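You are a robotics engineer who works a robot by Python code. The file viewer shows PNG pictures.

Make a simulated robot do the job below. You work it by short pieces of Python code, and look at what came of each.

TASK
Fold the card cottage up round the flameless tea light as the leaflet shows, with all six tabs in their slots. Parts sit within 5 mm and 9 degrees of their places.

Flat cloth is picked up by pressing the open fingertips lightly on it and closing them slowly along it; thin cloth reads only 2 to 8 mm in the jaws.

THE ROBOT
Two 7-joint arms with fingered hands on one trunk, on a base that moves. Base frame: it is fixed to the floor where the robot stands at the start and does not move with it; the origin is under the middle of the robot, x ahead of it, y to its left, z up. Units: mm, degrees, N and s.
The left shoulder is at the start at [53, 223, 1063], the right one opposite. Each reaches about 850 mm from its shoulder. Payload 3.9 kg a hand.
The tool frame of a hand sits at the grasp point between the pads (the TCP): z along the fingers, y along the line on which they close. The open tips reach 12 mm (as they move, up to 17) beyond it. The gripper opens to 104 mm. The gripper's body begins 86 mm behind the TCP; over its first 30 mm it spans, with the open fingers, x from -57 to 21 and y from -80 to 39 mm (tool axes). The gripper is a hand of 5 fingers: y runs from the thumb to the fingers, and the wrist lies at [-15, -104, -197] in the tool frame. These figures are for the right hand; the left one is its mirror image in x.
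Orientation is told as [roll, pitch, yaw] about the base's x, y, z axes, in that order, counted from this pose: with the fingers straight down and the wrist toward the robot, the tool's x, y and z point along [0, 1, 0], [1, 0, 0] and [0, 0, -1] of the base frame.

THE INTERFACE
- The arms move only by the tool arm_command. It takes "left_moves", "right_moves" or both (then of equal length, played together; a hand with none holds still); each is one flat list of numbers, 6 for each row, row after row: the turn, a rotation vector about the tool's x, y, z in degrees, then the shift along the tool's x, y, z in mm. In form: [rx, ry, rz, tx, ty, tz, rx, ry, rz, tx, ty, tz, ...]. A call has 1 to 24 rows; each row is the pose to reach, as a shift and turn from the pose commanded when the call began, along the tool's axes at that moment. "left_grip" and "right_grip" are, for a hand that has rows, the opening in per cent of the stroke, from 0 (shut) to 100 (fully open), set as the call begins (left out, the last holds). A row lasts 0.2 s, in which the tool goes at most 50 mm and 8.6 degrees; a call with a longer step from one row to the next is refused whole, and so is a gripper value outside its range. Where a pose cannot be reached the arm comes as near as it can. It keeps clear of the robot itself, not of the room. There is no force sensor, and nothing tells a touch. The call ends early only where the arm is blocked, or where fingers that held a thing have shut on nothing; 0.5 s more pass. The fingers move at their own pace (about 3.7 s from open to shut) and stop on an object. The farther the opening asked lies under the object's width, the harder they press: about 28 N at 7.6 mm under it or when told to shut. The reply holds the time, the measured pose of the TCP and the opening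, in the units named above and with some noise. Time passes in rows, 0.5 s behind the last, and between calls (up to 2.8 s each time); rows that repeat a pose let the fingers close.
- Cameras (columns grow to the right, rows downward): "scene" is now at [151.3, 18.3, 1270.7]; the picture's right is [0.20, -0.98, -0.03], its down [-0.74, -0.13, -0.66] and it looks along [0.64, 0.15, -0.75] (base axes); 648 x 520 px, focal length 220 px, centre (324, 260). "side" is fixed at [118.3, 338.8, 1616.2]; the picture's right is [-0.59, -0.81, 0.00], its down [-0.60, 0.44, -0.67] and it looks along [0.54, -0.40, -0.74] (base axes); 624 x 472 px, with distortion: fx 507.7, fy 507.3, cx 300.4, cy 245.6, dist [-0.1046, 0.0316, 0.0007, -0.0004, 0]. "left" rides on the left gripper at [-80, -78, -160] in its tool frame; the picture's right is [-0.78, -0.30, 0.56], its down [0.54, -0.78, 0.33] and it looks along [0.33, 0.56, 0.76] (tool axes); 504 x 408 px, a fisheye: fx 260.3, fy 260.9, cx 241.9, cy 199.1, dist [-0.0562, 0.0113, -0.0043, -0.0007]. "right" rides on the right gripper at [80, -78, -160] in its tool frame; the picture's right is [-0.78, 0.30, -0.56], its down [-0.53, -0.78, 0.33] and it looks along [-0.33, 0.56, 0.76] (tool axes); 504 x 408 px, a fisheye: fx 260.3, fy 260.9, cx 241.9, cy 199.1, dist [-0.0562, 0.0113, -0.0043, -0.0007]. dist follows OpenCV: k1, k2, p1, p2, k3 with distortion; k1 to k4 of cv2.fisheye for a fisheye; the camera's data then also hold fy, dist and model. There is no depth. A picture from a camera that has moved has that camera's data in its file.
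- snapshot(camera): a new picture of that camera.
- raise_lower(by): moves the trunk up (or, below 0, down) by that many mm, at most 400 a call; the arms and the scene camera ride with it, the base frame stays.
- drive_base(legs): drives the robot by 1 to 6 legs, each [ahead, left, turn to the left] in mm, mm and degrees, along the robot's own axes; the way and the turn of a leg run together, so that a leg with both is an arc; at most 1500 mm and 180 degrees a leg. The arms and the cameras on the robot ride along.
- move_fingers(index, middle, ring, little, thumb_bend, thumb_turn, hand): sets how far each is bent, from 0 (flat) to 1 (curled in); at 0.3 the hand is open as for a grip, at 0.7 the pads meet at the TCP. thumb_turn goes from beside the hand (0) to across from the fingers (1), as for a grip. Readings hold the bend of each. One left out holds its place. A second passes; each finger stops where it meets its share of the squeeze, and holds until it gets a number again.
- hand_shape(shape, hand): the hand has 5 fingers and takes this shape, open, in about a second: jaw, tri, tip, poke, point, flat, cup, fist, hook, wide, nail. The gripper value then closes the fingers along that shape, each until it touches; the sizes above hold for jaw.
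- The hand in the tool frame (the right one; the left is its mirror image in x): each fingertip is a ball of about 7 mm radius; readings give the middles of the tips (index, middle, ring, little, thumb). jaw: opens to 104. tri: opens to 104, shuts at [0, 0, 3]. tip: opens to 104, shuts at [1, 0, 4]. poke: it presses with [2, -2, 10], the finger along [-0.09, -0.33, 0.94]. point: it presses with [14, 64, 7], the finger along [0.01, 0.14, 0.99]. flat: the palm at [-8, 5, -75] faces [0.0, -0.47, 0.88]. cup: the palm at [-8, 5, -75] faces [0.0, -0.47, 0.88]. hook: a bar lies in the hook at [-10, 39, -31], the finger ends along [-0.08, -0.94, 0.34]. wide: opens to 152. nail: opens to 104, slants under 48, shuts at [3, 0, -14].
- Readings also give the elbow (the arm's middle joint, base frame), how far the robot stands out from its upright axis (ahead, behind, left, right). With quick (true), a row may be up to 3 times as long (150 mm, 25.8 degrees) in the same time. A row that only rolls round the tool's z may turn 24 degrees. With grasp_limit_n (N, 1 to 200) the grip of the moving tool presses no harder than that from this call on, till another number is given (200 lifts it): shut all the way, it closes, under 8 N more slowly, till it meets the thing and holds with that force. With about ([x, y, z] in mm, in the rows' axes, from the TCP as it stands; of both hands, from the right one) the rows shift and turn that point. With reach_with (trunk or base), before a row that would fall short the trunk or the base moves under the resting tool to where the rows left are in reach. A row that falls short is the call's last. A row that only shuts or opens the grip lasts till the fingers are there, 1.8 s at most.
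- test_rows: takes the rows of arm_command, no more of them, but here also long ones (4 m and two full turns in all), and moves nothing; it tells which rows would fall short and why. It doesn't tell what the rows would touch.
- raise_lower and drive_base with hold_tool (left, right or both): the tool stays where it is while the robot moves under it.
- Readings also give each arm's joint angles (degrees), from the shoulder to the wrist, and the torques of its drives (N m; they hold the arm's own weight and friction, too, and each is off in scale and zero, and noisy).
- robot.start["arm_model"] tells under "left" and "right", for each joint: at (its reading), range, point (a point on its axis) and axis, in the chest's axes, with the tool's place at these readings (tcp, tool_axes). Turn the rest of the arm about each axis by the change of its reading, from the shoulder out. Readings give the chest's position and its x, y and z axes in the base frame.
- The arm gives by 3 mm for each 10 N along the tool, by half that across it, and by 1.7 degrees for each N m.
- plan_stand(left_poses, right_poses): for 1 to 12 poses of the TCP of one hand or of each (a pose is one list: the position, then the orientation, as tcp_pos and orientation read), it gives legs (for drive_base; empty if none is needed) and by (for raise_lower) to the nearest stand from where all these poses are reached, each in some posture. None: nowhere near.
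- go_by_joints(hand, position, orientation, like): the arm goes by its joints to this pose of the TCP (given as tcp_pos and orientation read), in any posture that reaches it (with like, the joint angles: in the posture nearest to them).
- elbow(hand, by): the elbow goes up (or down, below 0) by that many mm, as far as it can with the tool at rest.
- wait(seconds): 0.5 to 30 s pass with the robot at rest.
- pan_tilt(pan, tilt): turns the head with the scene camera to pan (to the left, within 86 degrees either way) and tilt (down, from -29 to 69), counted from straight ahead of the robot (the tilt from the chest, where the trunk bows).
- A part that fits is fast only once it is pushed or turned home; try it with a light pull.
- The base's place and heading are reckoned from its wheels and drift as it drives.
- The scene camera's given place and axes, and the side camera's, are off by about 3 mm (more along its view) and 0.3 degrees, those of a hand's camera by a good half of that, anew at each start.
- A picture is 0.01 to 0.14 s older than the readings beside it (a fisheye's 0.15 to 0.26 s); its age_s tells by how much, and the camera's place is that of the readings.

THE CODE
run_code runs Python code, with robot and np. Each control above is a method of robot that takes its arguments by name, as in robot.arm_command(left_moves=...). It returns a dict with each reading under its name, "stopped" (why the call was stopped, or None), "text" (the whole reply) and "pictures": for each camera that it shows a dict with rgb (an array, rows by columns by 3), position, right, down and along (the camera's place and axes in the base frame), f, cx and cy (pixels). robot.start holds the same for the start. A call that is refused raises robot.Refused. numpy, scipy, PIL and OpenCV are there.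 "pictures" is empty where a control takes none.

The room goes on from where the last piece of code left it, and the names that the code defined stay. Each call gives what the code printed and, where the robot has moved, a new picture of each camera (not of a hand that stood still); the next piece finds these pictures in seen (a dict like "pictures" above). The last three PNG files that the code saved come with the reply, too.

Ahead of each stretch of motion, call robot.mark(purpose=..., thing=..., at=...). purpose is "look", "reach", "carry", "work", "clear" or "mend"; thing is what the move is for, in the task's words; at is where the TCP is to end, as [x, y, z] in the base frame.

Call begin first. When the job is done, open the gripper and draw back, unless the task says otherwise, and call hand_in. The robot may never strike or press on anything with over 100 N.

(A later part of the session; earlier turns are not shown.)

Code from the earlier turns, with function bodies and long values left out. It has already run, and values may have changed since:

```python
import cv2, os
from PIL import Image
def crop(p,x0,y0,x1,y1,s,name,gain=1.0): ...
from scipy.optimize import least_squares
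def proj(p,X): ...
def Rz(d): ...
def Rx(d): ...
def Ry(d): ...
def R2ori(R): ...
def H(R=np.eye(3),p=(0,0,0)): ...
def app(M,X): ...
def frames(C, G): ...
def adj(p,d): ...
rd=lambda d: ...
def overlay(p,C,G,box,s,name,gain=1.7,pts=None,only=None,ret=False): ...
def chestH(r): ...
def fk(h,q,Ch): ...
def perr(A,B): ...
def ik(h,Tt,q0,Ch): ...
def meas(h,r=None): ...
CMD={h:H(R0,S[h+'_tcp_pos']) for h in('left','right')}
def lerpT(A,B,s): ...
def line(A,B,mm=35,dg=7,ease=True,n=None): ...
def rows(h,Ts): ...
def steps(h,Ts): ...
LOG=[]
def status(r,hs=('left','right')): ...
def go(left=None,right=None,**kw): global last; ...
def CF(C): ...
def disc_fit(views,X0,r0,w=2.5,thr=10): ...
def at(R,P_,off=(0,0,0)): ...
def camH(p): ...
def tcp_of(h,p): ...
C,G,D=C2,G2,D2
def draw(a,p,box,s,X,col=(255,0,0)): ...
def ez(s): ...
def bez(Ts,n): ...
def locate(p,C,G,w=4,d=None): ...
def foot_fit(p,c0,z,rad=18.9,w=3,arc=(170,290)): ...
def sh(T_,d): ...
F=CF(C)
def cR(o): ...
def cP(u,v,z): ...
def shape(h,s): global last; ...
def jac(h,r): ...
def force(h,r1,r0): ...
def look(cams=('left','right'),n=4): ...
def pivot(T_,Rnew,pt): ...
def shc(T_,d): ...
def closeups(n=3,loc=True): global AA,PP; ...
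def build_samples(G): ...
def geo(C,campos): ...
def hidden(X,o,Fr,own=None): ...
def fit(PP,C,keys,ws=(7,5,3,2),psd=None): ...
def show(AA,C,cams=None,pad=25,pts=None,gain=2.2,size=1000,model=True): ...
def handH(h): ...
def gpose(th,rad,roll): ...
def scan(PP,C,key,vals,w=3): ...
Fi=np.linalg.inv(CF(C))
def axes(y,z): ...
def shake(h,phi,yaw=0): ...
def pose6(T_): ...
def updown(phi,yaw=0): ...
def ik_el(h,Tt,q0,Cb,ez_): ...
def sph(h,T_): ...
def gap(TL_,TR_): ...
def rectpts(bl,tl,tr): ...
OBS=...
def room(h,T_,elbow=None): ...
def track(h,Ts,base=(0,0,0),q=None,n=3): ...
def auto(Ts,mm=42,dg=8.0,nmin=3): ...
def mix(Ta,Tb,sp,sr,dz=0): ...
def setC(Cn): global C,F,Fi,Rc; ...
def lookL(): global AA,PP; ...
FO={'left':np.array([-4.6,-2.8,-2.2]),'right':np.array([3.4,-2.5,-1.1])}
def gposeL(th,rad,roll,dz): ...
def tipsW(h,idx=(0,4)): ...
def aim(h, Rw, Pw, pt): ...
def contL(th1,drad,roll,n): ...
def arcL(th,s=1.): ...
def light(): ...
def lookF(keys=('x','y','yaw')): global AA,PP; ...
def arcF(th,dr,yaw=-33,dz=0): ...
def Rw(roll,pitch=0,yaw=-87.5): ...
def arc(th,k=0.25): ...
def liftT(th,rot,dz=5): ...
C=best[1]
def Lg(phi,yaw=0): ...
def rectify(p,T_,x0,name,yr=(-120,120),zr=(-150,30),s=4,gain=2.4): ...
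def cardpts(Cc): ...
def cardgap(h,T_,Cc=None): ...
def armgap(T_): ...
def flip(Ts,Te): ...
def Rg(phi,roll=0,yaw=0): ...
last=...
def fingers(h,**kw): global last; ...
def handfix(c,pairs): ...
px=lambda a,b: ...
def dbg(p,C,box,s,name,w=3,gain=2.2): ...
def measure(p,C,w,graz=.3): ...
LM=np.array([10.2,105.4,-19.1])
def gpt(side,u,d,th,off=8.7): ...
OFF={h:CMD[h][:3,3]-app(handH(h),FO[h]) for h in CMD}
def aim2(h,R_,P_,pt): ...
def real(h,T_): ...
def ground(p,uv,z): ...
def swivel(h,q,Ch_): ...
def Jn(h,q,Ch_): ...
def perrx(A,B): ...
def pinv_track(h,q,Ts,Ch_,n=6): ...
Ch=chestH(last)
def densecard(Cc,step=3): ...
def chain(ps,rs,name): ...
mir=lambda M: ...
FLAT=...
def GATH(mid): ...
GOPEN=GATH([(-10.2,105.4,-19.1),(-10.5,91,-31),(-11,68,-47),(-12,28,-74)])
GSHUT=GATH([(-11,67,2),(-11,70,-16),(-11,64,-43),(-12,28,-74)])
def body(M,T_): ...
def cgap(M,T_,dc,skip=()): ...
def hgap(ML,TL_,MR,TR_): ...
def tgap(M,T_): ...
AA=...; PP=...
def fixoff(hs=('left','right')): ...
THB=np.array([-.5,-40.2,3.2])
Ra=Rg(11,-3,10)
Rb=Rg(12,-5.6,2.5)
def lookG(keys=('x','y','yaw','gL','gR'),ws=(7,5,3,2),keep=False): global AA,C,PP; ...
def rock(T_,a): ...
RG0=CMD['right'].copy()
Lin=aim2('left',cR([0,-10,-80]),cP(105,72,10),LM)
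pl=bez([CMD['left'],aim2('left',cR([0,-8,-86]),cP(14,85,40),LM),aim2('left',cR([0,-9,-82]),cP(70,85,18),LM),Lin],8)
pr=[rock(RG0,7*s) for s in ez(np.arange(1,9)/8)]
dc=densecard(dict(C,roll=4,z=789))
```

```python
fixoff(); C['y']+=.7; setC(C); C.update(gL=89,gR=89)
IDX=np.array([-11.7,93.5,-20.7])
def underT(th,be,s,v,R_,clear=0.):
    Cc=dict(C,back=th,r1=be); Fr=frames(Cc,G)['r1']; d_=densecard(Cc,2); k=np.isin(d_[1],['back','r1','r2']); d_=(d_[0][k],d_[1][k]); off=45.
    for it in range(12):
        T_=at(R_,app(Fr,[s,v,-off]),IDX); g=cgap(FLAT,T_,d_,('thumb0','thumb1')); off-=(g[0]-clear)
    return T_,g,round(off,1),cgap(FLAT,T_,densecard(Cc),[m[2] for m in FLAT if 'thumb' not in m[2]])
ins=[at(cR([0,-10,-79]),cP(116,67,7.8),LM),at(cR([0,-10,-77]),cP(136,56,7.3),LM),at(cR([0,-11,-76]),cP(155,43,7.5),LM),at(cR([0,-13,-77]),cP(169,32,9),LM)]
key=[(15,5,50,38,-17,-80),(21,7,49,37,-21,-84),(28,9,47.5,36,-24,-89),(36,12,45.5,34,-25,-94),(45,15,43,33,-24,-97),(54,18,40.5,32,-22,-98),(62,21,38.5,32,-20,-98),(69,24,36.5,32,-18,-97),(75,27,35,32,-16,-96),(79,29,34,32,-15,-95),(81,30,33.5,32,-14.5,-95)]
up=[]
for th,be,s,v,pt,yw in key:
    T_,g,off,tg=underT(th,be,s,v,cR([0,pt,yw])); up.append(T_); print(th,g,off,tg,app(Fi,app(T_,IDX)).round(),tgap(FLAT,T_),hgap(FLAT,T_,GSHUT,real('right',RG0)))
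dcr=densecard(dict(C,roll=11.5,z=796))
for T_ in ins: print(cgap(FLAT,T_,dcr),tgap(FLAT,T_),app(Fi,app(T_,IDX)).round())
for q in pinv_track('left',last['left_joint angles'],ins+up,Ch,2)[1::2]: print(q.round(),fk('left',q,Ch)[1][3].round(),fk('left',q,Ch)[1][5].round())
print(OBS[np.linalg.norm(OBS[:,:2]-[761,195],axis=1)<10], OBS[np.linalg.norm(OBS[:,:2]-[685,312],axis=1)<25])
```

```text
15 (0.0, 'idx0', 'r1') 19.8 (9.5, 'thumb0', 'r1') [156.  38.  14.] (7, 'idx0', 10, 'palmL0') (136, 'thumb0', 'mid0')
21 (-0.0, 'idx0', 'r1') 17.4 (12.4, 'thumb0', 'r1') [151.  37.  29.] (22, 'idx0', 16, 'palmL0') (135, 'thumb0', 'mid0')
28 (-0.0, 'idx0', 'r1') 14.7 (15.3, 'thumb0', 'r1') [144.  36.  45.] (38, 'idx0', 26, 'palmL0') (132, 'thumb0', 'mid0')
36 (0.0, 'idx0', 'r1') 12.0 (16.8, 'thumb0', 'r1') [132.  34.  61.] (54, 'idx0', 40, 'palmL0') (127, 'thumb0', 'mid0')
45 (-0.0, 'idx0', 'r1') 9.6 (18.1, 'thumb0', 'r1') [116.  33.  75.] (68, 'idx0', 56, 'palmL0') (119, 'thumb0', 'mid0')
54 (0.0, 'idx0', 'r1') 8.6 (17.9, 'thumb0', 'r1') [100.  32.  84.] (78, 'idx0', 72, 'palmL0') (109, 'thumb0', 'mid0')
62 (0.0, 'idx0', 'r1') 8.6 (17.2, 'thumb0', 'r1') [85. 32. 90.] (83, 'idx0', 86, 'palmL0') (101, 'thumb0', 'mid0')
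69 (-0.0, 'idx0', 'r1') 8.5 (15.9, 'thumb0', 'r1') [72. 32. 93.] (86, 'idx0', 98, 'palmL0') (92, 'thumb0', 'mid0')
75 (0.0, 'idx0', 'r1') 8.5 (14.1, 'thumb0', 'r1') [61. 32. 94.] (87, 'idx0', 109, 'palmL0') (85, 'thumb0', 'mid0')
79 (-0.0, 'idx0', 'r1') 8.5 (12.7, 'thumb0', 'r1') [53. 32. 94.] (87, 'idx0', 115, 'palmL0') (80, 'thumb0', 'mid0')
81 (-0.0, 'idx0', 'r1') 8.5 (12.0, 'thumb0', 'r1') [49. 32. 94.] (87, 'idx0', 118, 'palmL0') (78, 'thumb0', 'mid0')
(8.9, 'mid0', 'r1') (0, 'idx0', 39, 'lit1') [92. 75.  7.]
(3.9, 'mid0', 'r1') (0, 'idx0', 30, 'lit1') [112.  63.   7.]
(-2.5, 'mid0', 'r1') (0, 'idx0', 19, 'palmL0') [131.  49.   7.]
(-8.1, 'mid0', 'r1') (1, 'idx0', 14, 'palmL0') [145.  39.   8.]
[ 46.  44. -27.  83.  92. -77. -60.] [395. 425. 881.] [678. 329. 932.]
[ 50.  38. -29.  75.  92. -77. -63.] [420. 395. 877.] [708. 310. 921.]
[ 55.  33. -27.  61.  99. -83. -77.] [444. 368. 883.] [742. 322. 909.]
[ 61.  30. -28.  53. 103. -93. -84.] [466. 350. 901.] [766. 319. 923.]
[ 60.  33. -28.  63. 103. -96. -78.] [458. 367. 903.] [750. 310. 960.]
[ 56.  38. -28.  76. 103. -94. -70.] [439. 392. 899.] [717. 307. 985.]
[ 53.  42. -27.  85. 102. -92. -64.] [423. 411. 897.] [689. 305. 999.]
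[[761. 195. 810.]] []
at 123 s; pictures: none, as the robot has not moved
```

```python
RG1=CMD['right'].copy()
T36,_,_,_=underT(34,11.5,46,34,cR([0,-25,-93]))
pl=[sh(T_,OFF['left']) for T_ in ins+up[:3]+[T36,up[3]]]
pr=[rock(RG1,a) for a in (1.5,2.5,2.5,2.5,1,-2.5,-6,-8.5,-9.3)]
robot.mark(purpose="work",thing="back wall and roof of the card cottage",at=[float(x) for x in up[-1][:3,3]])
r=go(left=pl+pl[-1:],right=pr)
PP=look(('left','right','side','scene'),4)
def search(grid,cams=('side','scene','left'),w=3):
    import itertools
    best=[]
    for vals in itertools.product(*grid.values()):
        C2=dict(C,**dict(zip(grid,vals))); best.append((sum(int(measure(adj(PP[c],D[c]),C2,w)[2].sum()) for c in cams),vals))
    best.sort(reverse=True); print(best[:4]); C.update(dict(zip(grid,best[0][1])))
search({'back':range(26,44,3),'r1':range(0,22,4)},('side','scene'),2)
Cn=lookG(('x','y','yaw','gL','gR','z','roll','pitch','back','r1','r2','front'))
C['z']=785.57; setC(C)
```

```text
t 125.0 stopped None
left tcp [729.1, 147.3, 786.3] [0.0, -25.1, -98.6] err [-1.43 -0.76  3.01 -0.1   0.01 -0.03] open 0.1
   q [61.4, 29.6, -27.4, 51.4, 101.9, -94.1, -84.7] tau [18.38, 4.38, 3.72, 5.01, 1.22, 0.02, -0.04]
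   bend [0.01, 0.0, 0.01, 0.0, 0.7, 0.0] tips [[-11.4, 95.1, -20.6], [10.3, 106.1, -19.5], [31.1, 96.7, -24.0], [54.8, 75.2, -36.8], [-40.3, 56.4, -46.7]]
right tcp [542.8, 37.5, 816.9] [-78.1, 7.8, 88.9] err [ 2.32 -0.27  0.47  0.09 -0.12 -0.19] open 55.5
   q [59.1, 23.0, -95.6, 128.9, -22.8, -65.8, -13.4] tau [7.86, -2.01, 4.09, 3.32, -0.78, 0.32, 0.17]
   bend [1.0, 0.26, 1.0, 1.0, 0.47, 1.0] tips [[6.1, -6.0, -58.2], [-9.6, 65.3, 4.6], [-24.8, -9.4, -62.1], [-35.8, -9.6, -66.7], [-1.1, -41.4, 2.1]]
[(98, (41, 20)), (95, (41, 16)), (95, (35, 20)), (93, (35, 16))]
{'x': (569.1, 0.8), 'y': (44.4, 0.7), 'yaw': (0.3, 0.3), 'gL': (71.6, 0.6), 'gR': (92.3, 0.5), 'z': (786.2, 0.9), 'roll': (6.0, 0.2), 'pitch': (0.9, 0.5), 'back': (58.6, 3.5), 'r1': (11.0, 6.2), 'r2': (-27.3, 3.4), 'front': (-0.5, 2.4)} {'left': 23, 'right': 20, 'side': 117, 'scene': 74} rms 0.38
left [ 2.58 -3.5   3.76 -0.21  0.05 -0.02] [[157.2, 15.2, 64.5], [115.9, 78.9, 67.9]]
right [-2.12  4.72  5.11  0.13 -0.23 -0.16] [[-24.5, 61.1, 32.1], [-31.3, -45.6, 38.8]]
at 125 s; pictures: scene, right, left, side, a.png, b.png, c.png
```

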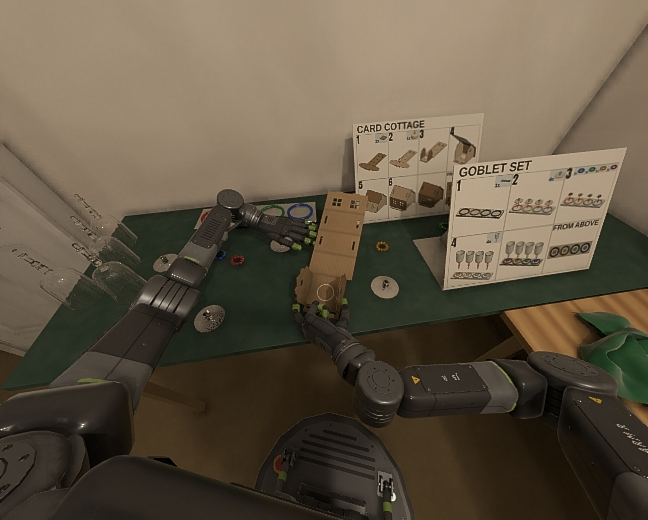

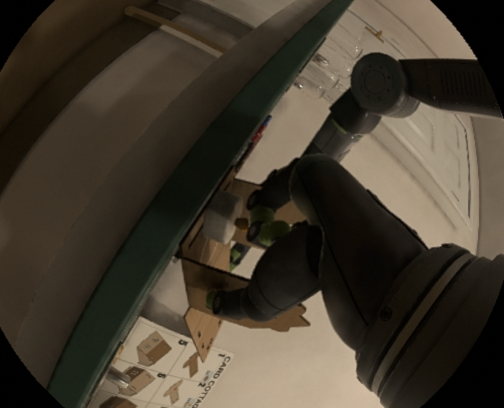

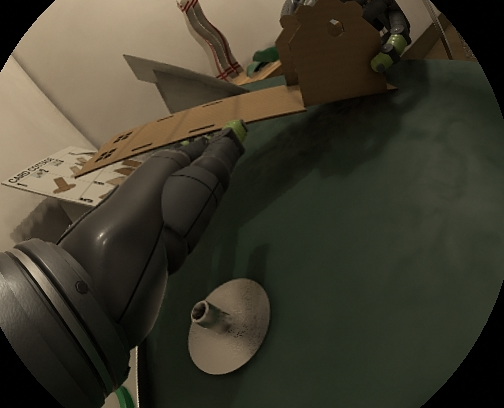

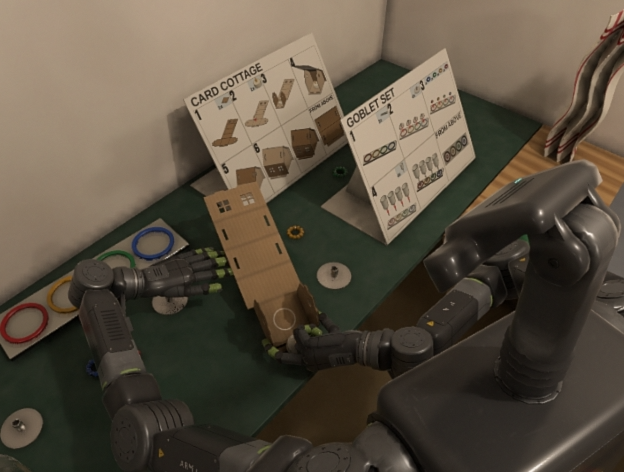

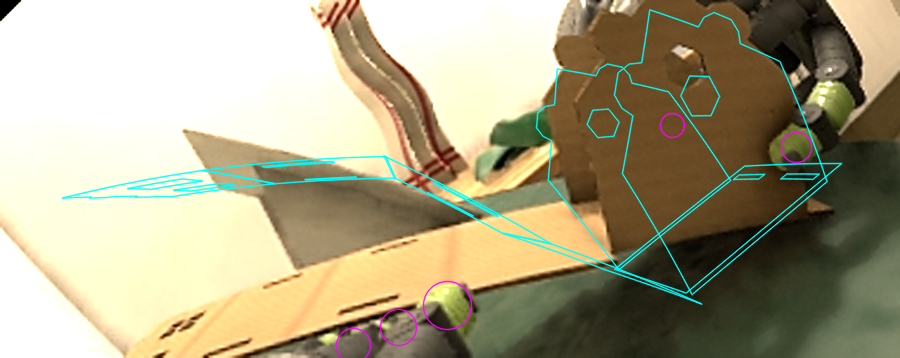

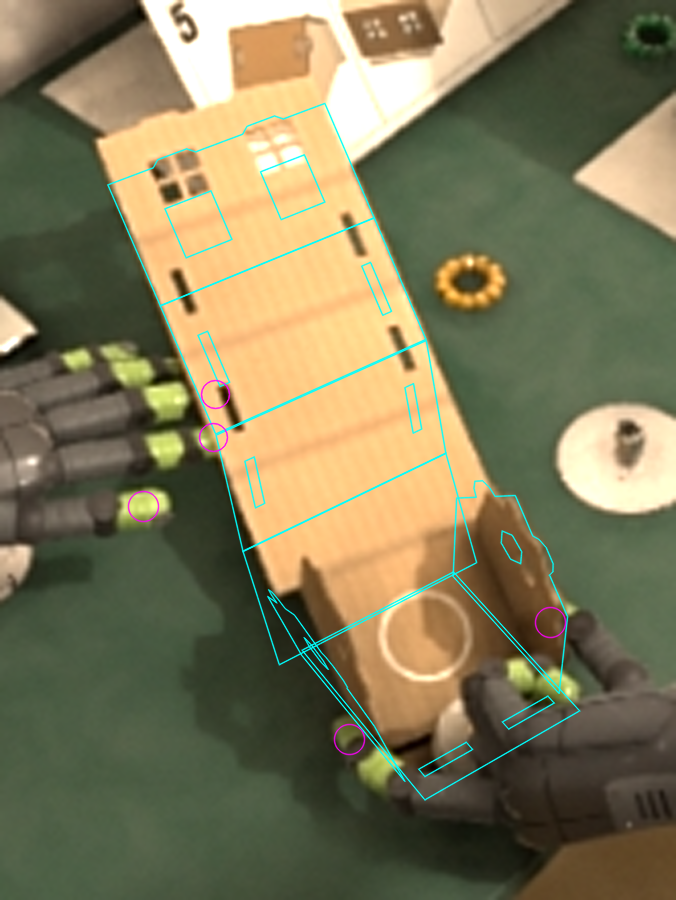

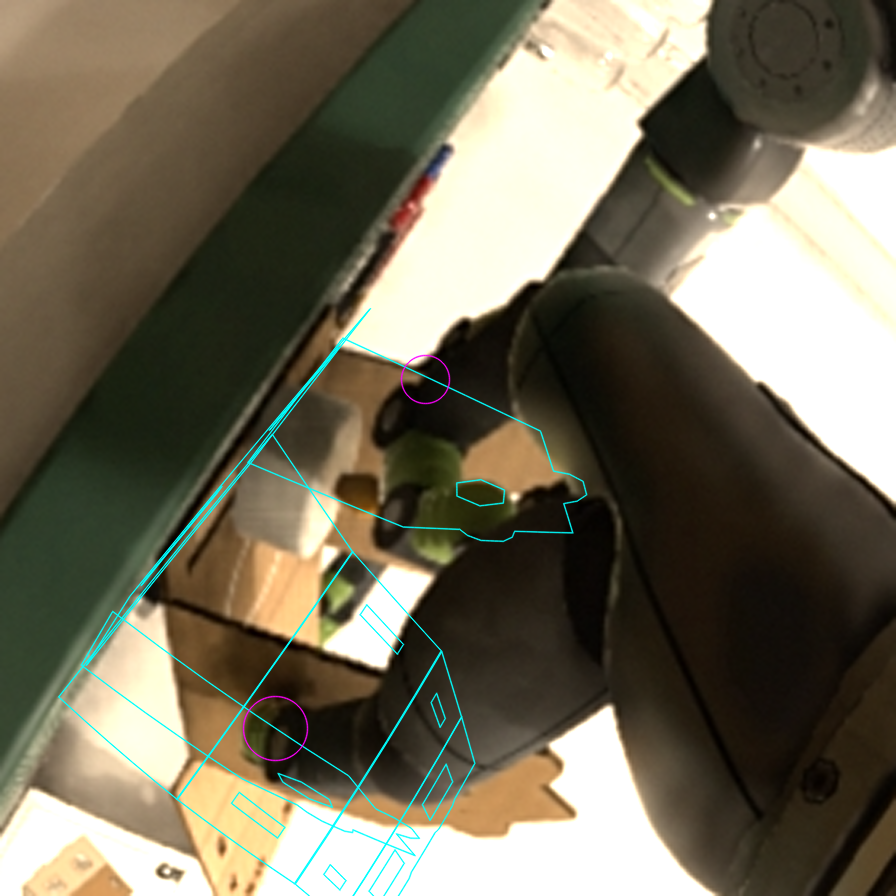

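```python
C.update(x=563,y=47,z=806,yaw=-5,gL=88,gR=88,roll=0,pitch=-19,back=3,r1=-2,r2=-1,front=0)
def ptfit(C,keys,obs,sd=None):
    def f(x):
        C2=dict(C,**dict(zip(keys,x))); Fr=frames(C2,G)
        return np.concatenate([proj(adj(PP[c],D[c]),app(Fr[k],X))-uv for c,k,X,uv in obs]+[(x-[C[k] for k in keys])/(sd or 20.)])
    s=least_squares(f,[C[k] for k in keys]); print(dict(zip(keys,s.x.round(1))),s.fun[:2*len(obs)].round(1)); return dict(C,**dict(zip(keys,s.x)))
crop(PP['side'],190,170,340,380,5,'a.png',2.2); crop(PP['left'],50,0,430,200,2.6,'b.png',2.2); crop(PP['right'],160,160,330,370,5,'c.png',2.6)
```

```text
at 125 s; pictures: a.png, b.png, c.png
```

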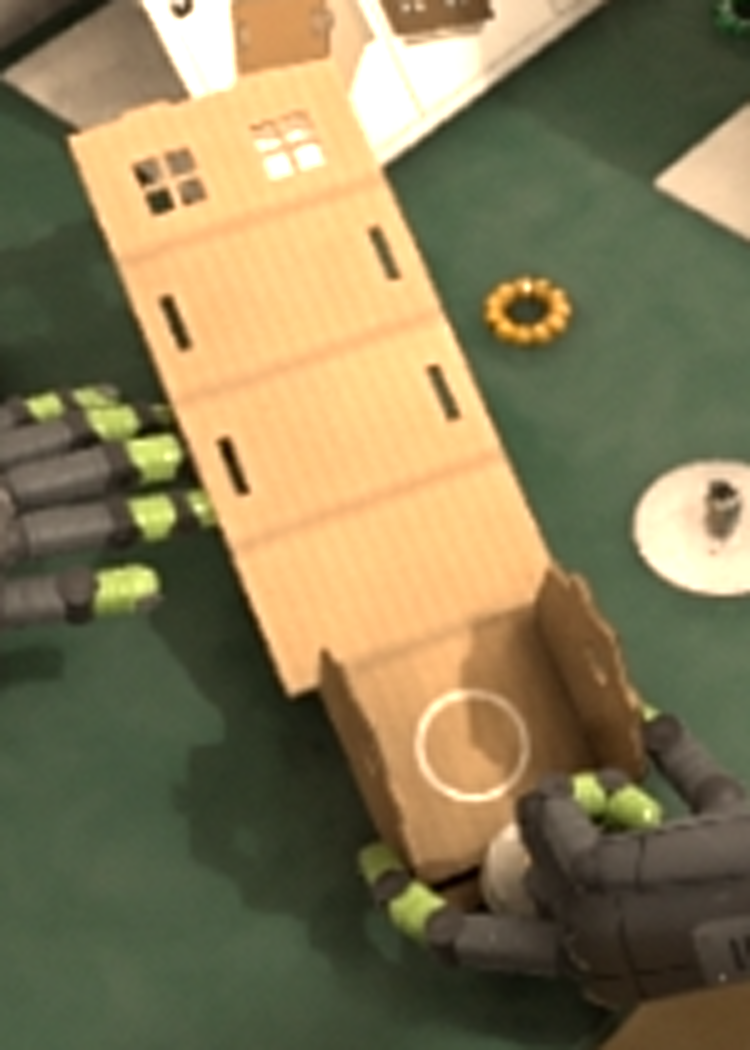

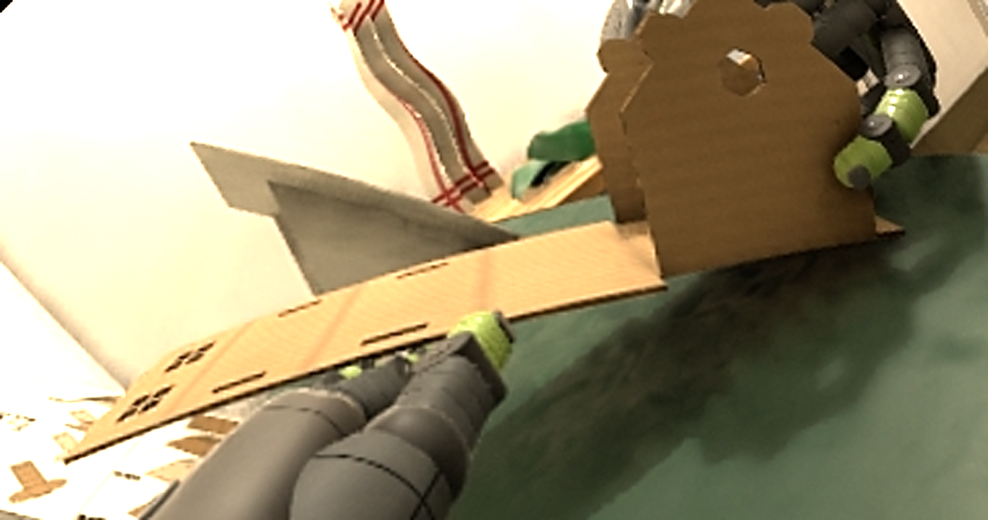

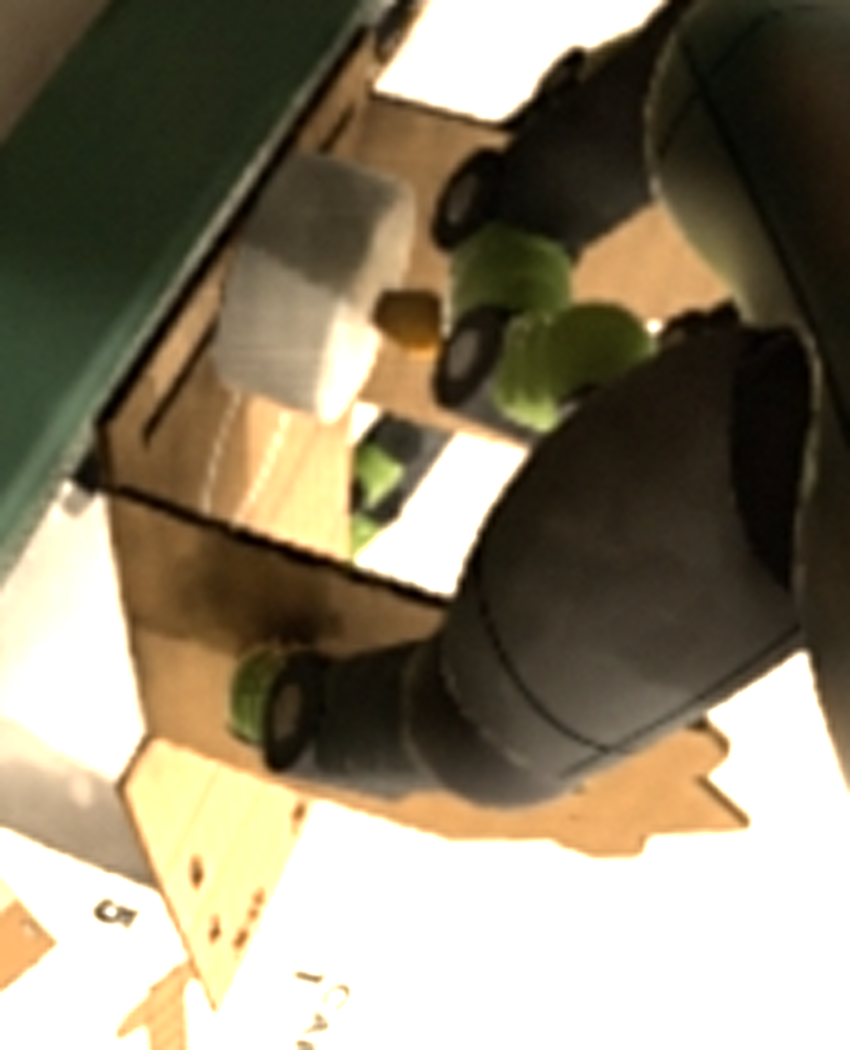

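```python
S=lambda a,b:np.array([a,b])/5+[190,170]-.4; Lp=lambda a,b:np.array([a,b])/2.6+[50,0]-.3; Rp=lambda a,b:np.array([a,b])/5+[160,160]-.4
obs=[('side','front',[58.6,57.5,1.2],S(70,137)),('side','back',[0,57.5,1.2],S(290,697)),('side','floor',[0,0,1.2],S(472,745)),('side','r1',[31.1,44.2,1.2],S(234,466)),('side','r1',[31.1,-44.2,1.2],S(443,392)),('side','r2',[31.1,44.2,1.2],S(176,322)),('side','r2',[31.1,-44.2,1.2],S(384,253)),
('left','front',[58.6,57.5,1.2],Lp(65,457)),('left','back',[0,57.5,1.2],Lp(667,286)),('left','floor',[-56.5,44.2,1.2],Lp(903,231)),('left','gL',[65.3,0,-1.2],Lp(741,73)),
('right','gR',[101.6,0,-1.2],Rp(748,825)),('right','floor',[-56.5,-44.2,1.2],Rp(104,428)),('right','back',[0,-57.5,1.2],Rp(124,788))]
C=ptfit(C,['x','y','z','yaw','roll','pitch','gL','gR','back','r1','r2','front'],obs)
Cn,AA=fit(PP,C,['x','y','z','yaw','roll','pitch','gL','gR','back','r1','r2','front'],ws=(4,3,2))
C=dict(Cn); Ff=frames(C,G)['floor']; Ffi=np.linalg.inv(Ff)
print('lip corners',app(Ff,np.array([[-56.5,44.2,-1.2],[-56.5,-44.2,-1.2]])))
print('R tips in floor frame',app(Ffi,tipsW('right',(1,4))))
print('L tips in r1',app(np.linalg.inv(frames(C,G)['r1']),tipsW('left',(0,1,2,4))))
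show(AA,Cn,['left','side'],pts=np.vstack([tipsW('left',(0,1,4)),tipsW('right',(1,4))]),size=900)
overlay(AA['right'],Cn,G,(160,160,330,370),5,'c.png',2.4,pts=tipsW('right',(1,4)))
```

```text
{'x': np.float64(576.7), 'y': np.float64(41.9), 'z': np.float64(804.1), 'yaw': np.float64(-10.3), 'roll': np.float64(-1.6), 'pitch': np.float64(-22.0), 'gL': np.float64(87.5), 'gR': np.float64(91.3), 'back': np.float64(6.5), 'r1': np.float64(-1.3), 'r2': np.float64(-3.4), 'front': np.float64(-3.7)} [-1.   1.5 -0.3  0.3  0.2  0.5 -0.   0.4  0.  -0.1 -0.   0.6 -0.1 -0.   0.6 -0.8 -0.7 -0.8 -1.8 -0.7 -0.3  1.6  0.   0.   0.  -0.8  0.4  0.1]
{'x': (577.4, 0.6), 'y': (42.4, 0.4), 'z': (805.6, 0.7), 'yaw': (-10.6, 0.1), 'roll': (-0.2, 0.2), 'pitch': (-21.6, 0.2), 'gL': (85.2, 0.3), 'gR': (92.4, 0.4), 'back': (5.8, 0.5), 'r1': (-2.8, 1.4), 'r2': (-0.6, 2.3), 'front': (0.5, 2.6)} {'left': 69, 'right': 48, 'side': 155, 'scene': 215} rms 0.22
lip corners [[534.4   95.43 783.43]
 [517.94   8.57 783.79]]
R tips in floor frame [[-32.74  55.08  27.18]
 [-17.81 -50.94  27.88]]
L tips in r1 [[ 21.95  52.37 -11.03]
 [ 43.53  42.73 -16.9 ]
 [ 62.12  53.9  -25.33]
 [ -2.8   97.41   8.29]]
at 125 s; pictures: a.png, b.png, c.png
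```

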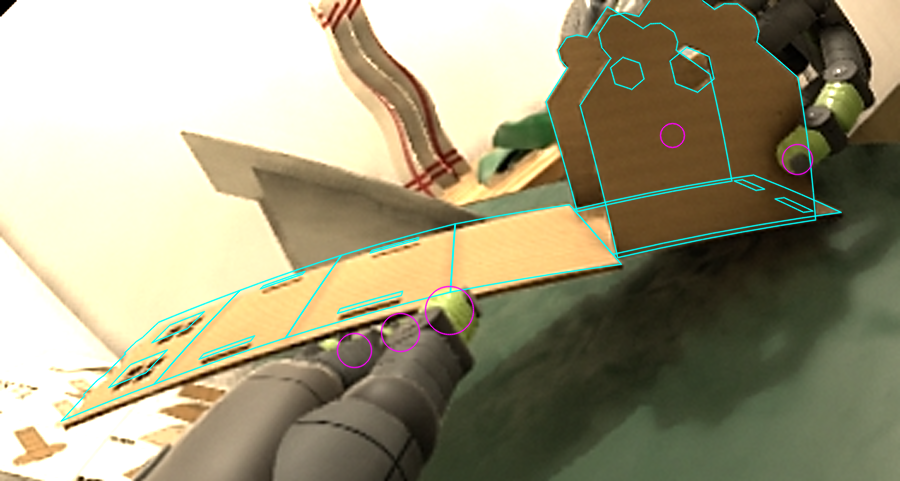

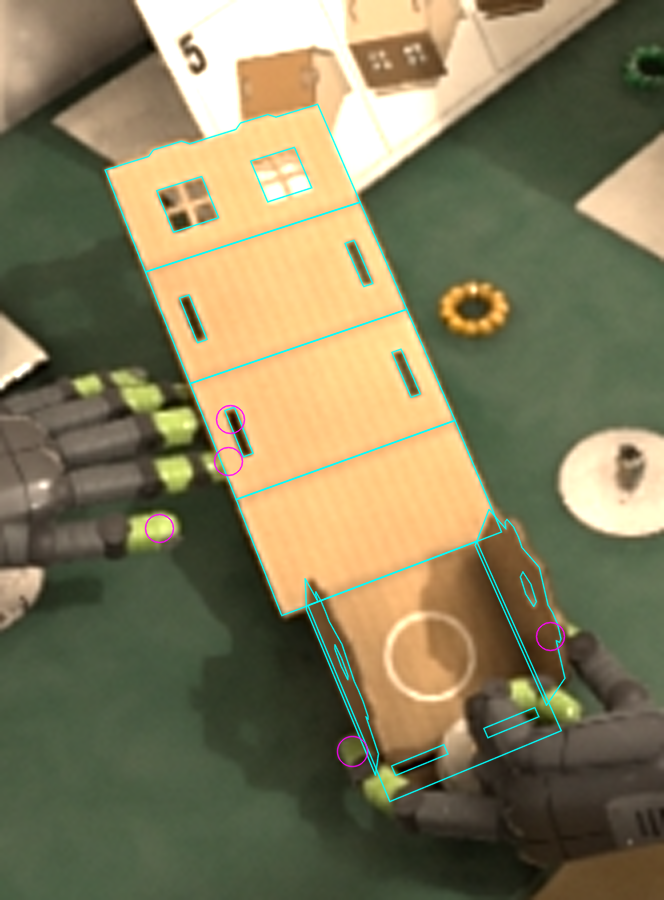

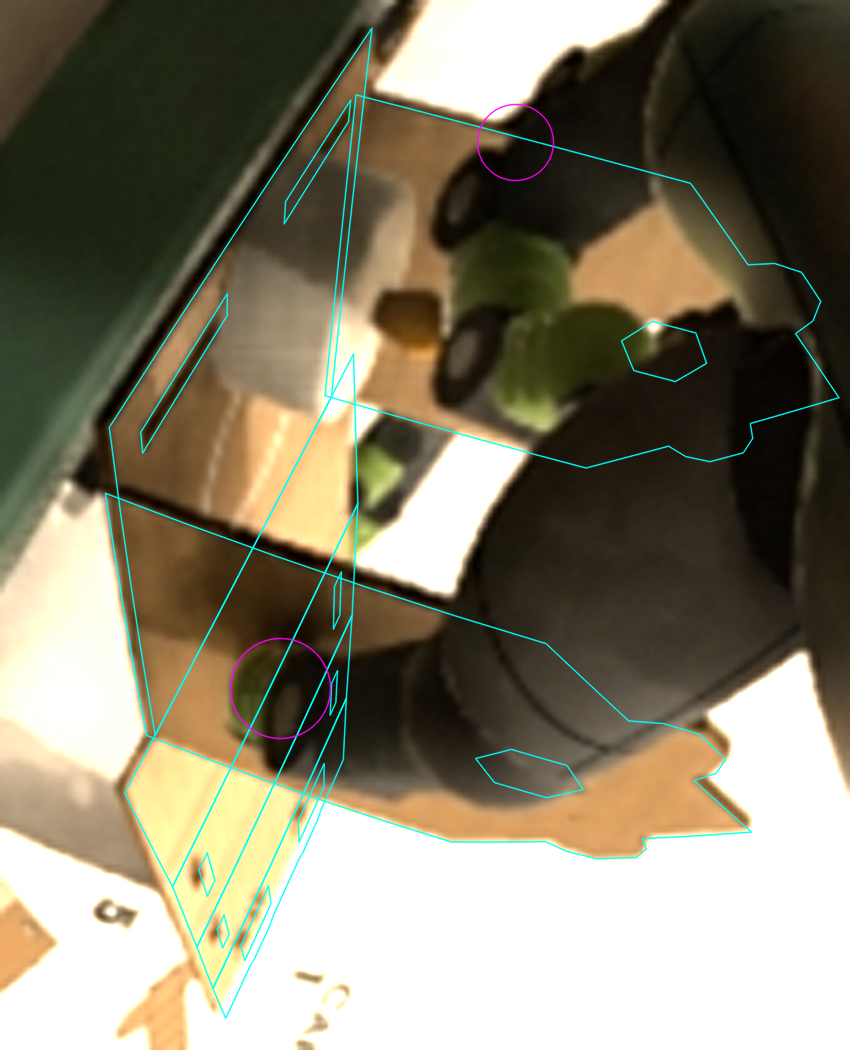

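```python
fixoff(); print(OFF)
Ct=dict(C); lipP=app(Ff,[-56.5,0,-1.2]); lipP[2]=784.4; Rc=Rz(C['yaw'])
def aboutlip(T_,a): return H(Rc,lipP)@H(Ry(a),(0,0,0))@np.linalg.inv(H(Rc,lipP))@T_
def Cpitch(p,**kw):
    o=lipP+Rc@Ry(p)@np.array([56.5,0,1.2]); return dict(Ct,x=o[0],y=o[1],z=o[2],pitch=p,roll=0,**kw)
def under2(Cc,s,v,R_):
    Fr=frames(Cc,G)['r1']; d_=densecard(Cc,2); k=np.isin(d_[1],['back','r1','r2']); d_=(d_[0][k],d_[1][k]); off=45.
    for it in range(12):
        T_=at(R_,app(Fr,[s,v,-off]),IDX); g=cgap(FLAT,T_,d_,('thumb0','thumb1')); off-=g[0]
    return T_
print(cgap(FLAT,real('left',CMD['left']),densecard(C,2)), R2ori(Rc.T@CMD['left'][:3,:3]))
Cl=Cpitch(-8.5,back=0,r1=0,r2=0,front=0)
Llow=under2(Cl,26,43,cR([0,-16,-84])); print(tgap(FLAT,Llow),app(Llow,IDX))
ss=ez(np.arange(1,9)/8)
pl=[lerpT(H(CMD['left'][:3,:3],app(CMD['left'],IDX)),H(Llow[:3,:3],app(Llow,IDX)+OFF['left']),s) for s in ss]; pl=[at(T_[:3,:3],T_[:3,3],IDX) for T_ in pl]
RG2=CMD['right'].copy(); pr=[aboutlip(RG2,13.1*s) for s in ss]
print([tgap(FLAT,real('left',T_)) for T_ in pl[-3:]],tgap(GSHUT,real('right',pr[-1])))
q=pinv_track('right',last['right_joint angles'],pr,Ch,2)[-1]; print(q.round(),fk('right',q,Ch)[1][3].round())
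for r_,c_ in LOG:
    if r_['left_shape']=='tip': print(r_['left_bend'],r_['left_fingertips']); break
robot.mark(purpose="mend",thing="card cottage and tea light",at=[float(x) for x in pr[-1][:3,3]])
r=go(left=pl+pl[-1:],right=pr)
ALLK=('x','y','z','yaw','roll','pitch','gL','gR','back','r1','r2','front')
def lookA(keys=ALLK,ws=(5,3,2),cams=('left','right','side','scene'),new=True,psd=None):
    global PP,AA,C,Ff,Ffi,F,Fi,Rc
    if new: PP=look(cams,4)
    C,AA=fit(PP,C,list(keys),ws=ws,psd=psd); Ff=frames(C,G)['floor']; Ffi=np.linalg.inv(Ff); Rc=Rz(C['yaw']); F=H(Rc,(C['x'],C['y'],785.57)); Fi=np.linalg.inv(F)
    for h in('left','right'): print(h,perr(handH(h),CMD[h]).round(1),'idx/mid/thumb in floor',app(Ffi,tipsW(h,(0,1,4))).round(1).tolist())
    show(AA,C,['left','side','right'],pts=np.vstack([tipsW('left',(0,1,4)),tipsW('right',(0,1,4))]),size=900)
def cP(u,v,z): return app(F,[u,v,z])
C=Cl; lookA(psd={'r2':3,'front':3,'r1':3})
```

```text
{'left': array([ 3.91,  1.55, -5.82]), 'right': array([ 0.42, -0.63, -2.5 ])}
(1.2, 'idx0', 'r1') [ -0.   -25.   -87.93]
(3, 'idx0', 11, 'palmM0') [717.85  59.75 795.25]
[(10, 'idx0', 15, 'palmM0'), (5, 'idx0', 12, 'palmM0'), (3, 'idx0', 11, 'palmM0')] (20, 'idx1', 120, 'thumb0')
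[ 63.  24. -91. 129.  -4. -64. -12.] [ 389. -361.  886.]
[0.42, 0.93, 0.95, 0.96, 0.42, 1.0] [[0.7, 41.7, 4.7], [8.6, -4.2, -47.3], [25.1, -7.8, -55.3], [36.1, -8.6, -61.3], [0.4, -43.0, 2.6]]
t 127.2 stopped None
left tcp [739.0, 142.0, 746.4] [-0.1, -16.2, -94.6] err [-1.22 -2.25  2.64 -0.19  0.11  0.01] open 0.1
   q [60.4, 28.9, -31.0, 53.4, 94.3, -87.7, -81.6] tau [19.27, 3.47, 3.91, 4.8, 1.19, 0.06, -0.06]
   bend [0.01, 0.0, 0.01, 0.0, 0.7, 0.0] tips [[-11.4, 95.1, -20.6], [10.3, 106.1, -19.5], [31.1, 96.7, -24.0], [54.8, 75.2, -36.8], [-40.3, 56.4, -46.7]]
right tcp [547.0, 36.4, 812.6] [-65.2, 5.5, 90.5] err [-0.19 -0.11  0.79 -0.01 -0.19 -0.11] open 55.5
   q [64.2, 23.6, -91.2, 129.4, -3.9, -64.6, -10.9] tau [8.23, -0.94, 4.76, 3.09, -0.93, 0.61, 0.19]
   bend [1.0, 0.26, 1.0, 1.0, 0.47, 1.0] tips [[6.1, -6.0, -58.2], [-9.6, 65.3, 4.6], [-24.8, -9.4, -62.1], [-35.8, -9.6, -66.7], [-1.3, -41.5, 3.5]]
{'x': (579.6, 0.7), 'y': (42.7, 0.4), 'z': (794.2, 0.8), 'yaw': (-10.3, 0.1), 'roll': (-0.4, 0.3), 'pitch': (-9.3, 0.2), 'gL': (86.2, 0.4), 'gR': (91.7, 0.4), 'back': (1.3, 0.4), 'r1': (0.6, 0.5), 'r2': (-0.5, 0.5), 'front': (0.5, 1.1)} {'left': 81, 'right': 48, 'side': 148, 'scene': 198} rms 0.2
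left [ 0.3 -6.3  4.9 -0.3  0.1 -0. ] idx/mid/thumb in floor [[132.0, 39.3, -19.1], [154.7, 30.7, -20.8], [101.6, 80.6, 0.5]]
right [ 1.4  4.   5.8  0.1 -0.2 -0.1] idx/mid/thumb in floor [[-78.0, -25.8, 53.5], [-32.3, 54.9, 27.5], [-16.3, -51.0, 27.3]]
at 127 s; pictures: scene, right, left, side, a.png, b.png, c.png
```

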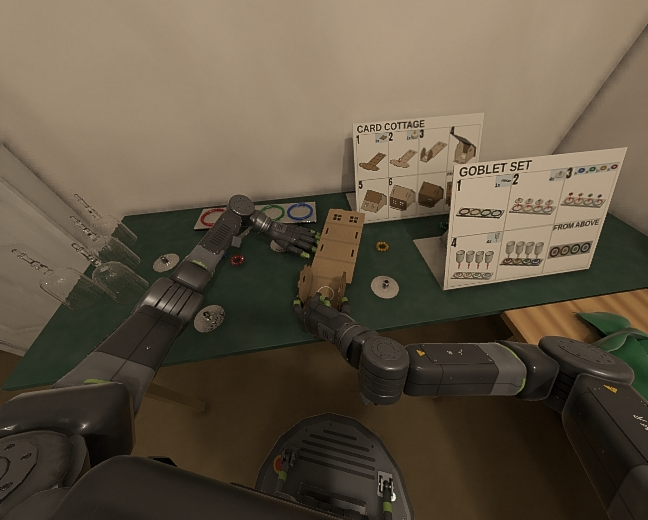

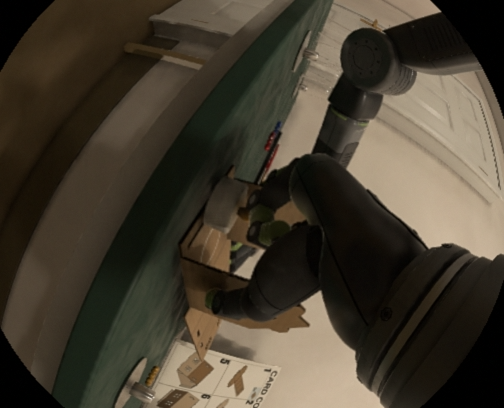

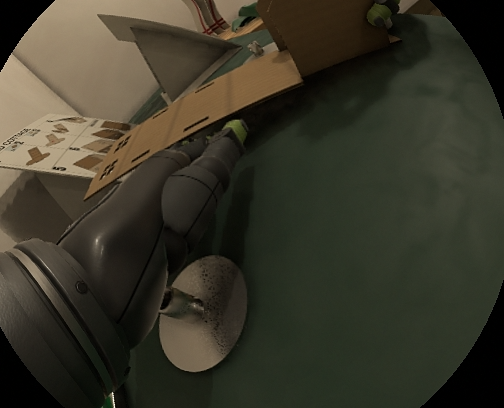

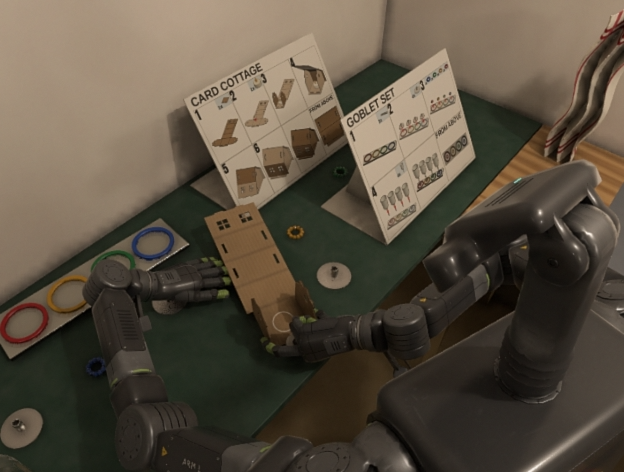

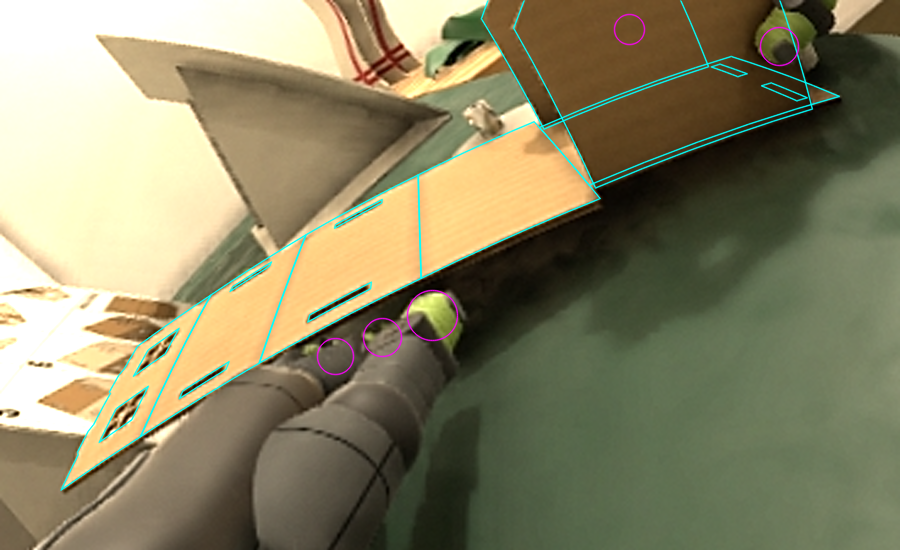

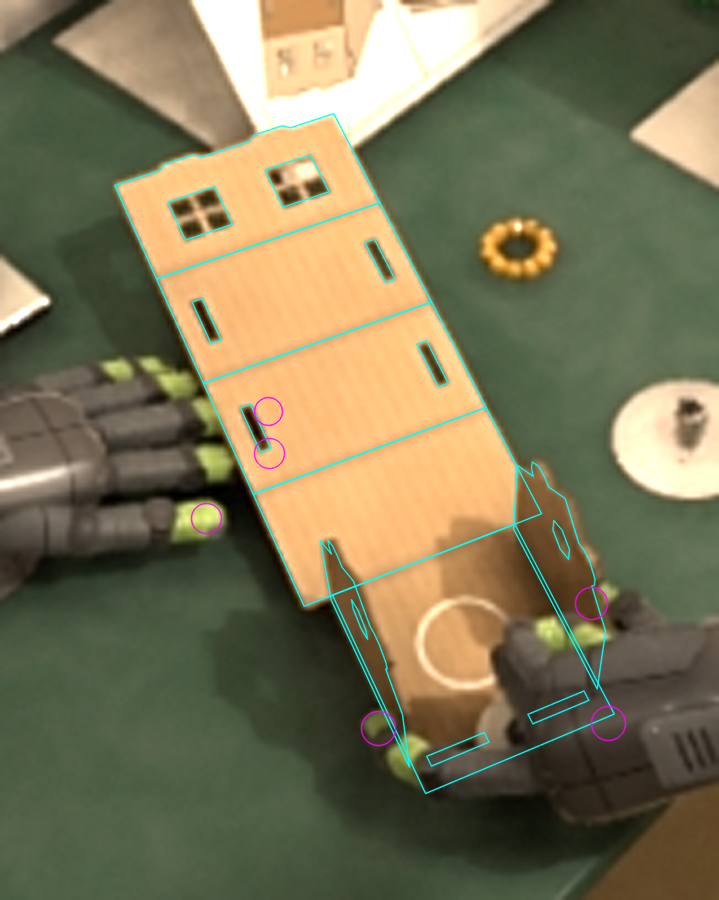

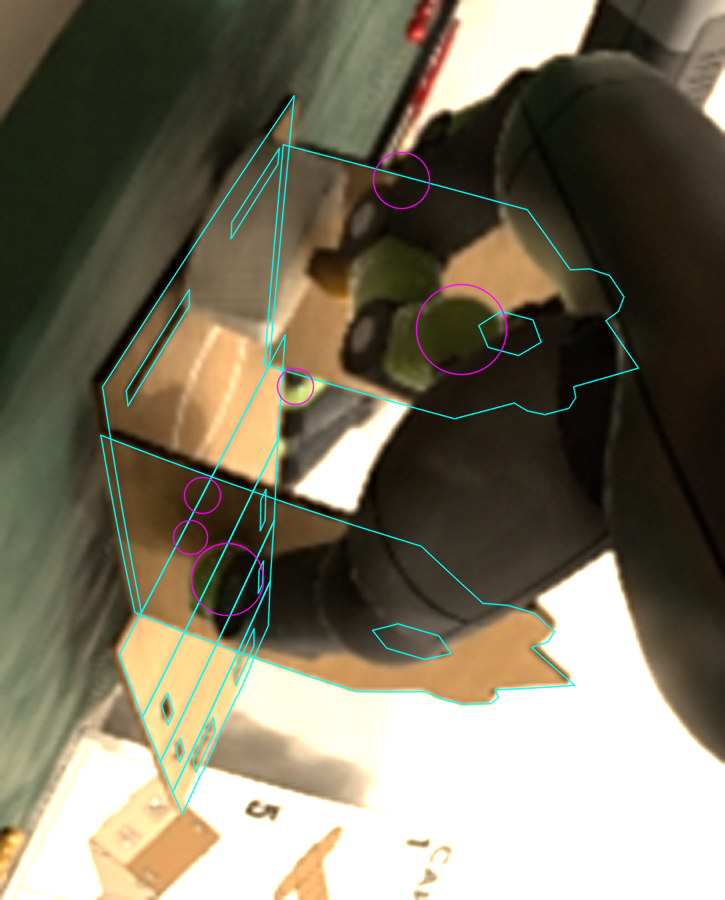

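```python
def drawlight(p,uvl,box,s,name,gain=2.6,Fr=None):
    Fr=Ff if Fr is None else Fr
    a=overlay(p,None,G,box,s,name,gain,ret=True); t=np.linspace(0,2*np.pi,40)
    for z in(1.2,18):
        u=(proj(p,app(Fr,np.c_[uvl[0]+18.5*np.cos(t),uvl[1]+18.5*np.sin(t),np.full(40,z)]))-box[:2]+.5)*s-.5
        cv2.polylines(a,[np.round(u*16).astype(np.int32)],False,(0,255,255),1,cv2.LINE_AA,4)
    u=(proj(p,app(Fr,np.array([[*uvl,18],[*uvl,33]])))-box[:2]+.5)*s-.5; cv2.polylines(a,[np.round(u*16).astype(np.int32)],False,(255,0,255),1,cv2.LINE_AA,4)
    Image.fromarray(a).save(name)
drawlight(AA['right'],(-43,4),(170,155,280,265),8,'a.png',3.2); drawlight(AA['side'],(-43,4),(260,310,330,380),11,'b.png',3)
```

```text
at 127 s; pictures: a.png, b.png
```

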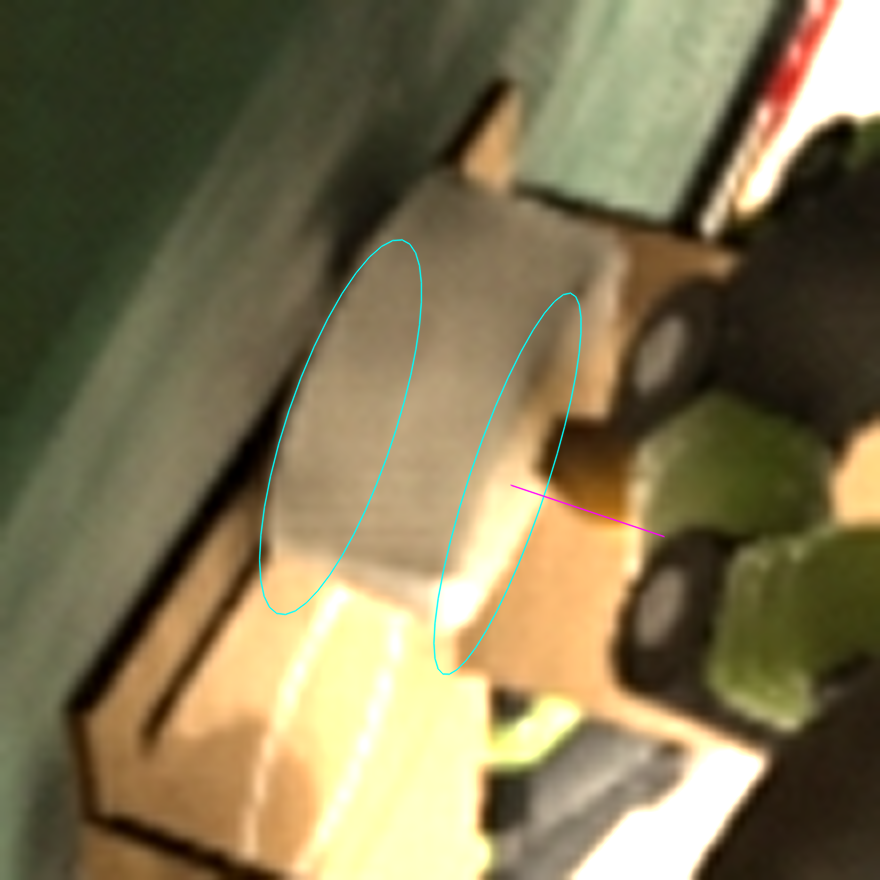

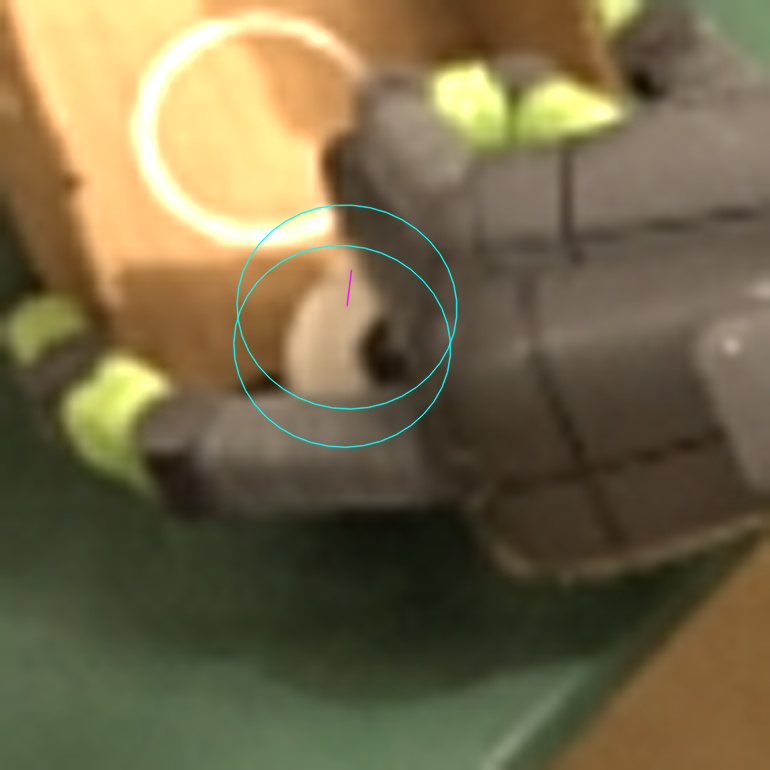

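```python
drawlight(AA['right'],(-54,-2),(170,155,280,265),8,'d.png',3.2)
fingers('right',middle=0.0,thumb_bend=0.2)
C.update(gL=52,gR=54)
PP=look(('left','right','side','scene'),4)
search({'yaw':np.arange(-14,-4,1.),'x':C['x']+np.arange(-6,12,3),'y':C['y']+np.arange(-3,12,3)},('side',),2)
lookA(psd={'r2':1,'front':1,'r1':1},new=False,ws=(7,5,3,2))
```

```text
t 128.5 stopped None
right tcp [547.0, 36.2, 812.4] [-65.2, 5.5, 90.5] err [-0.19 -0.31  0.59 -0.01 -0.19 -0.11] open 70.3
   q [64.2, 23.6, -91.2, 129.4, -4.0, -64.5, -10.9] tau [8.68, -1.5, 4.98, 3.0, -0.96, 0.56, 0.19]
   bend [1.0, 0.03, 1.0, 1.0, 0.1, 0.97] tips [[6.1, -6.0, -58.2], [-9.5, 101.8, -14.6], [-24.8, -9.4, -62.1], [-35.8, -9.6, -66.7], [0.4, -71.1, -3.7]]
[(232, (np.float64(-14.0), np.float64(585.6170925765074), np.float64(51.693463720087145))), (227, (np.float64(-14.0), np.float64(588.6170925765074), np.float64(51.693463720087145))), (225, (np.float64(-14.0), np.float64(588.6170925765074), np.float64(48.693463720087145))), (207, (np.float64(-14.0), np.float64(585.6170925765074), np.float64(48.693463720087145)))]
{'x': (586.7, 0.5), 'y': (51.4, 0.3), 'z': (796.4, 0.6), 'yaw': (-14.7, 0.1), 'roll': (-2.1, 0.3), 'pitch': (-10.1, 0.2), 'gL': (51.0, 0.3), 'gR': (56.2, 0.4), 'back': (1.2, 0.3), 'r1': (0.4, 0.4), 'r2': (-0.4, 0.4), 'front': (0.5, 0.7)} {'left': 86, 'right': 27, 'side': 269, 'scene': 270} rms 0.2
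left [ 0.7 -6.5  5.6 -0.4 -0.  -0.2] idx/mid/thumb in floor [[121.8, 43.3, -21.1], [146.9, 32.8, -22.0], [90.6, 77.8, 1.9]]
right [ 0.4  3.4  5.8 -0.  -0.2 -0.1] idx/mid/thumb in floor [[-80.9, -44.8, 51.5], [-67.2, 71.0, 38.6], [-16.4, -94.5, 26.8]]
at 129 s; pictures: scene, right, side, a.png, b.png, c.png
```

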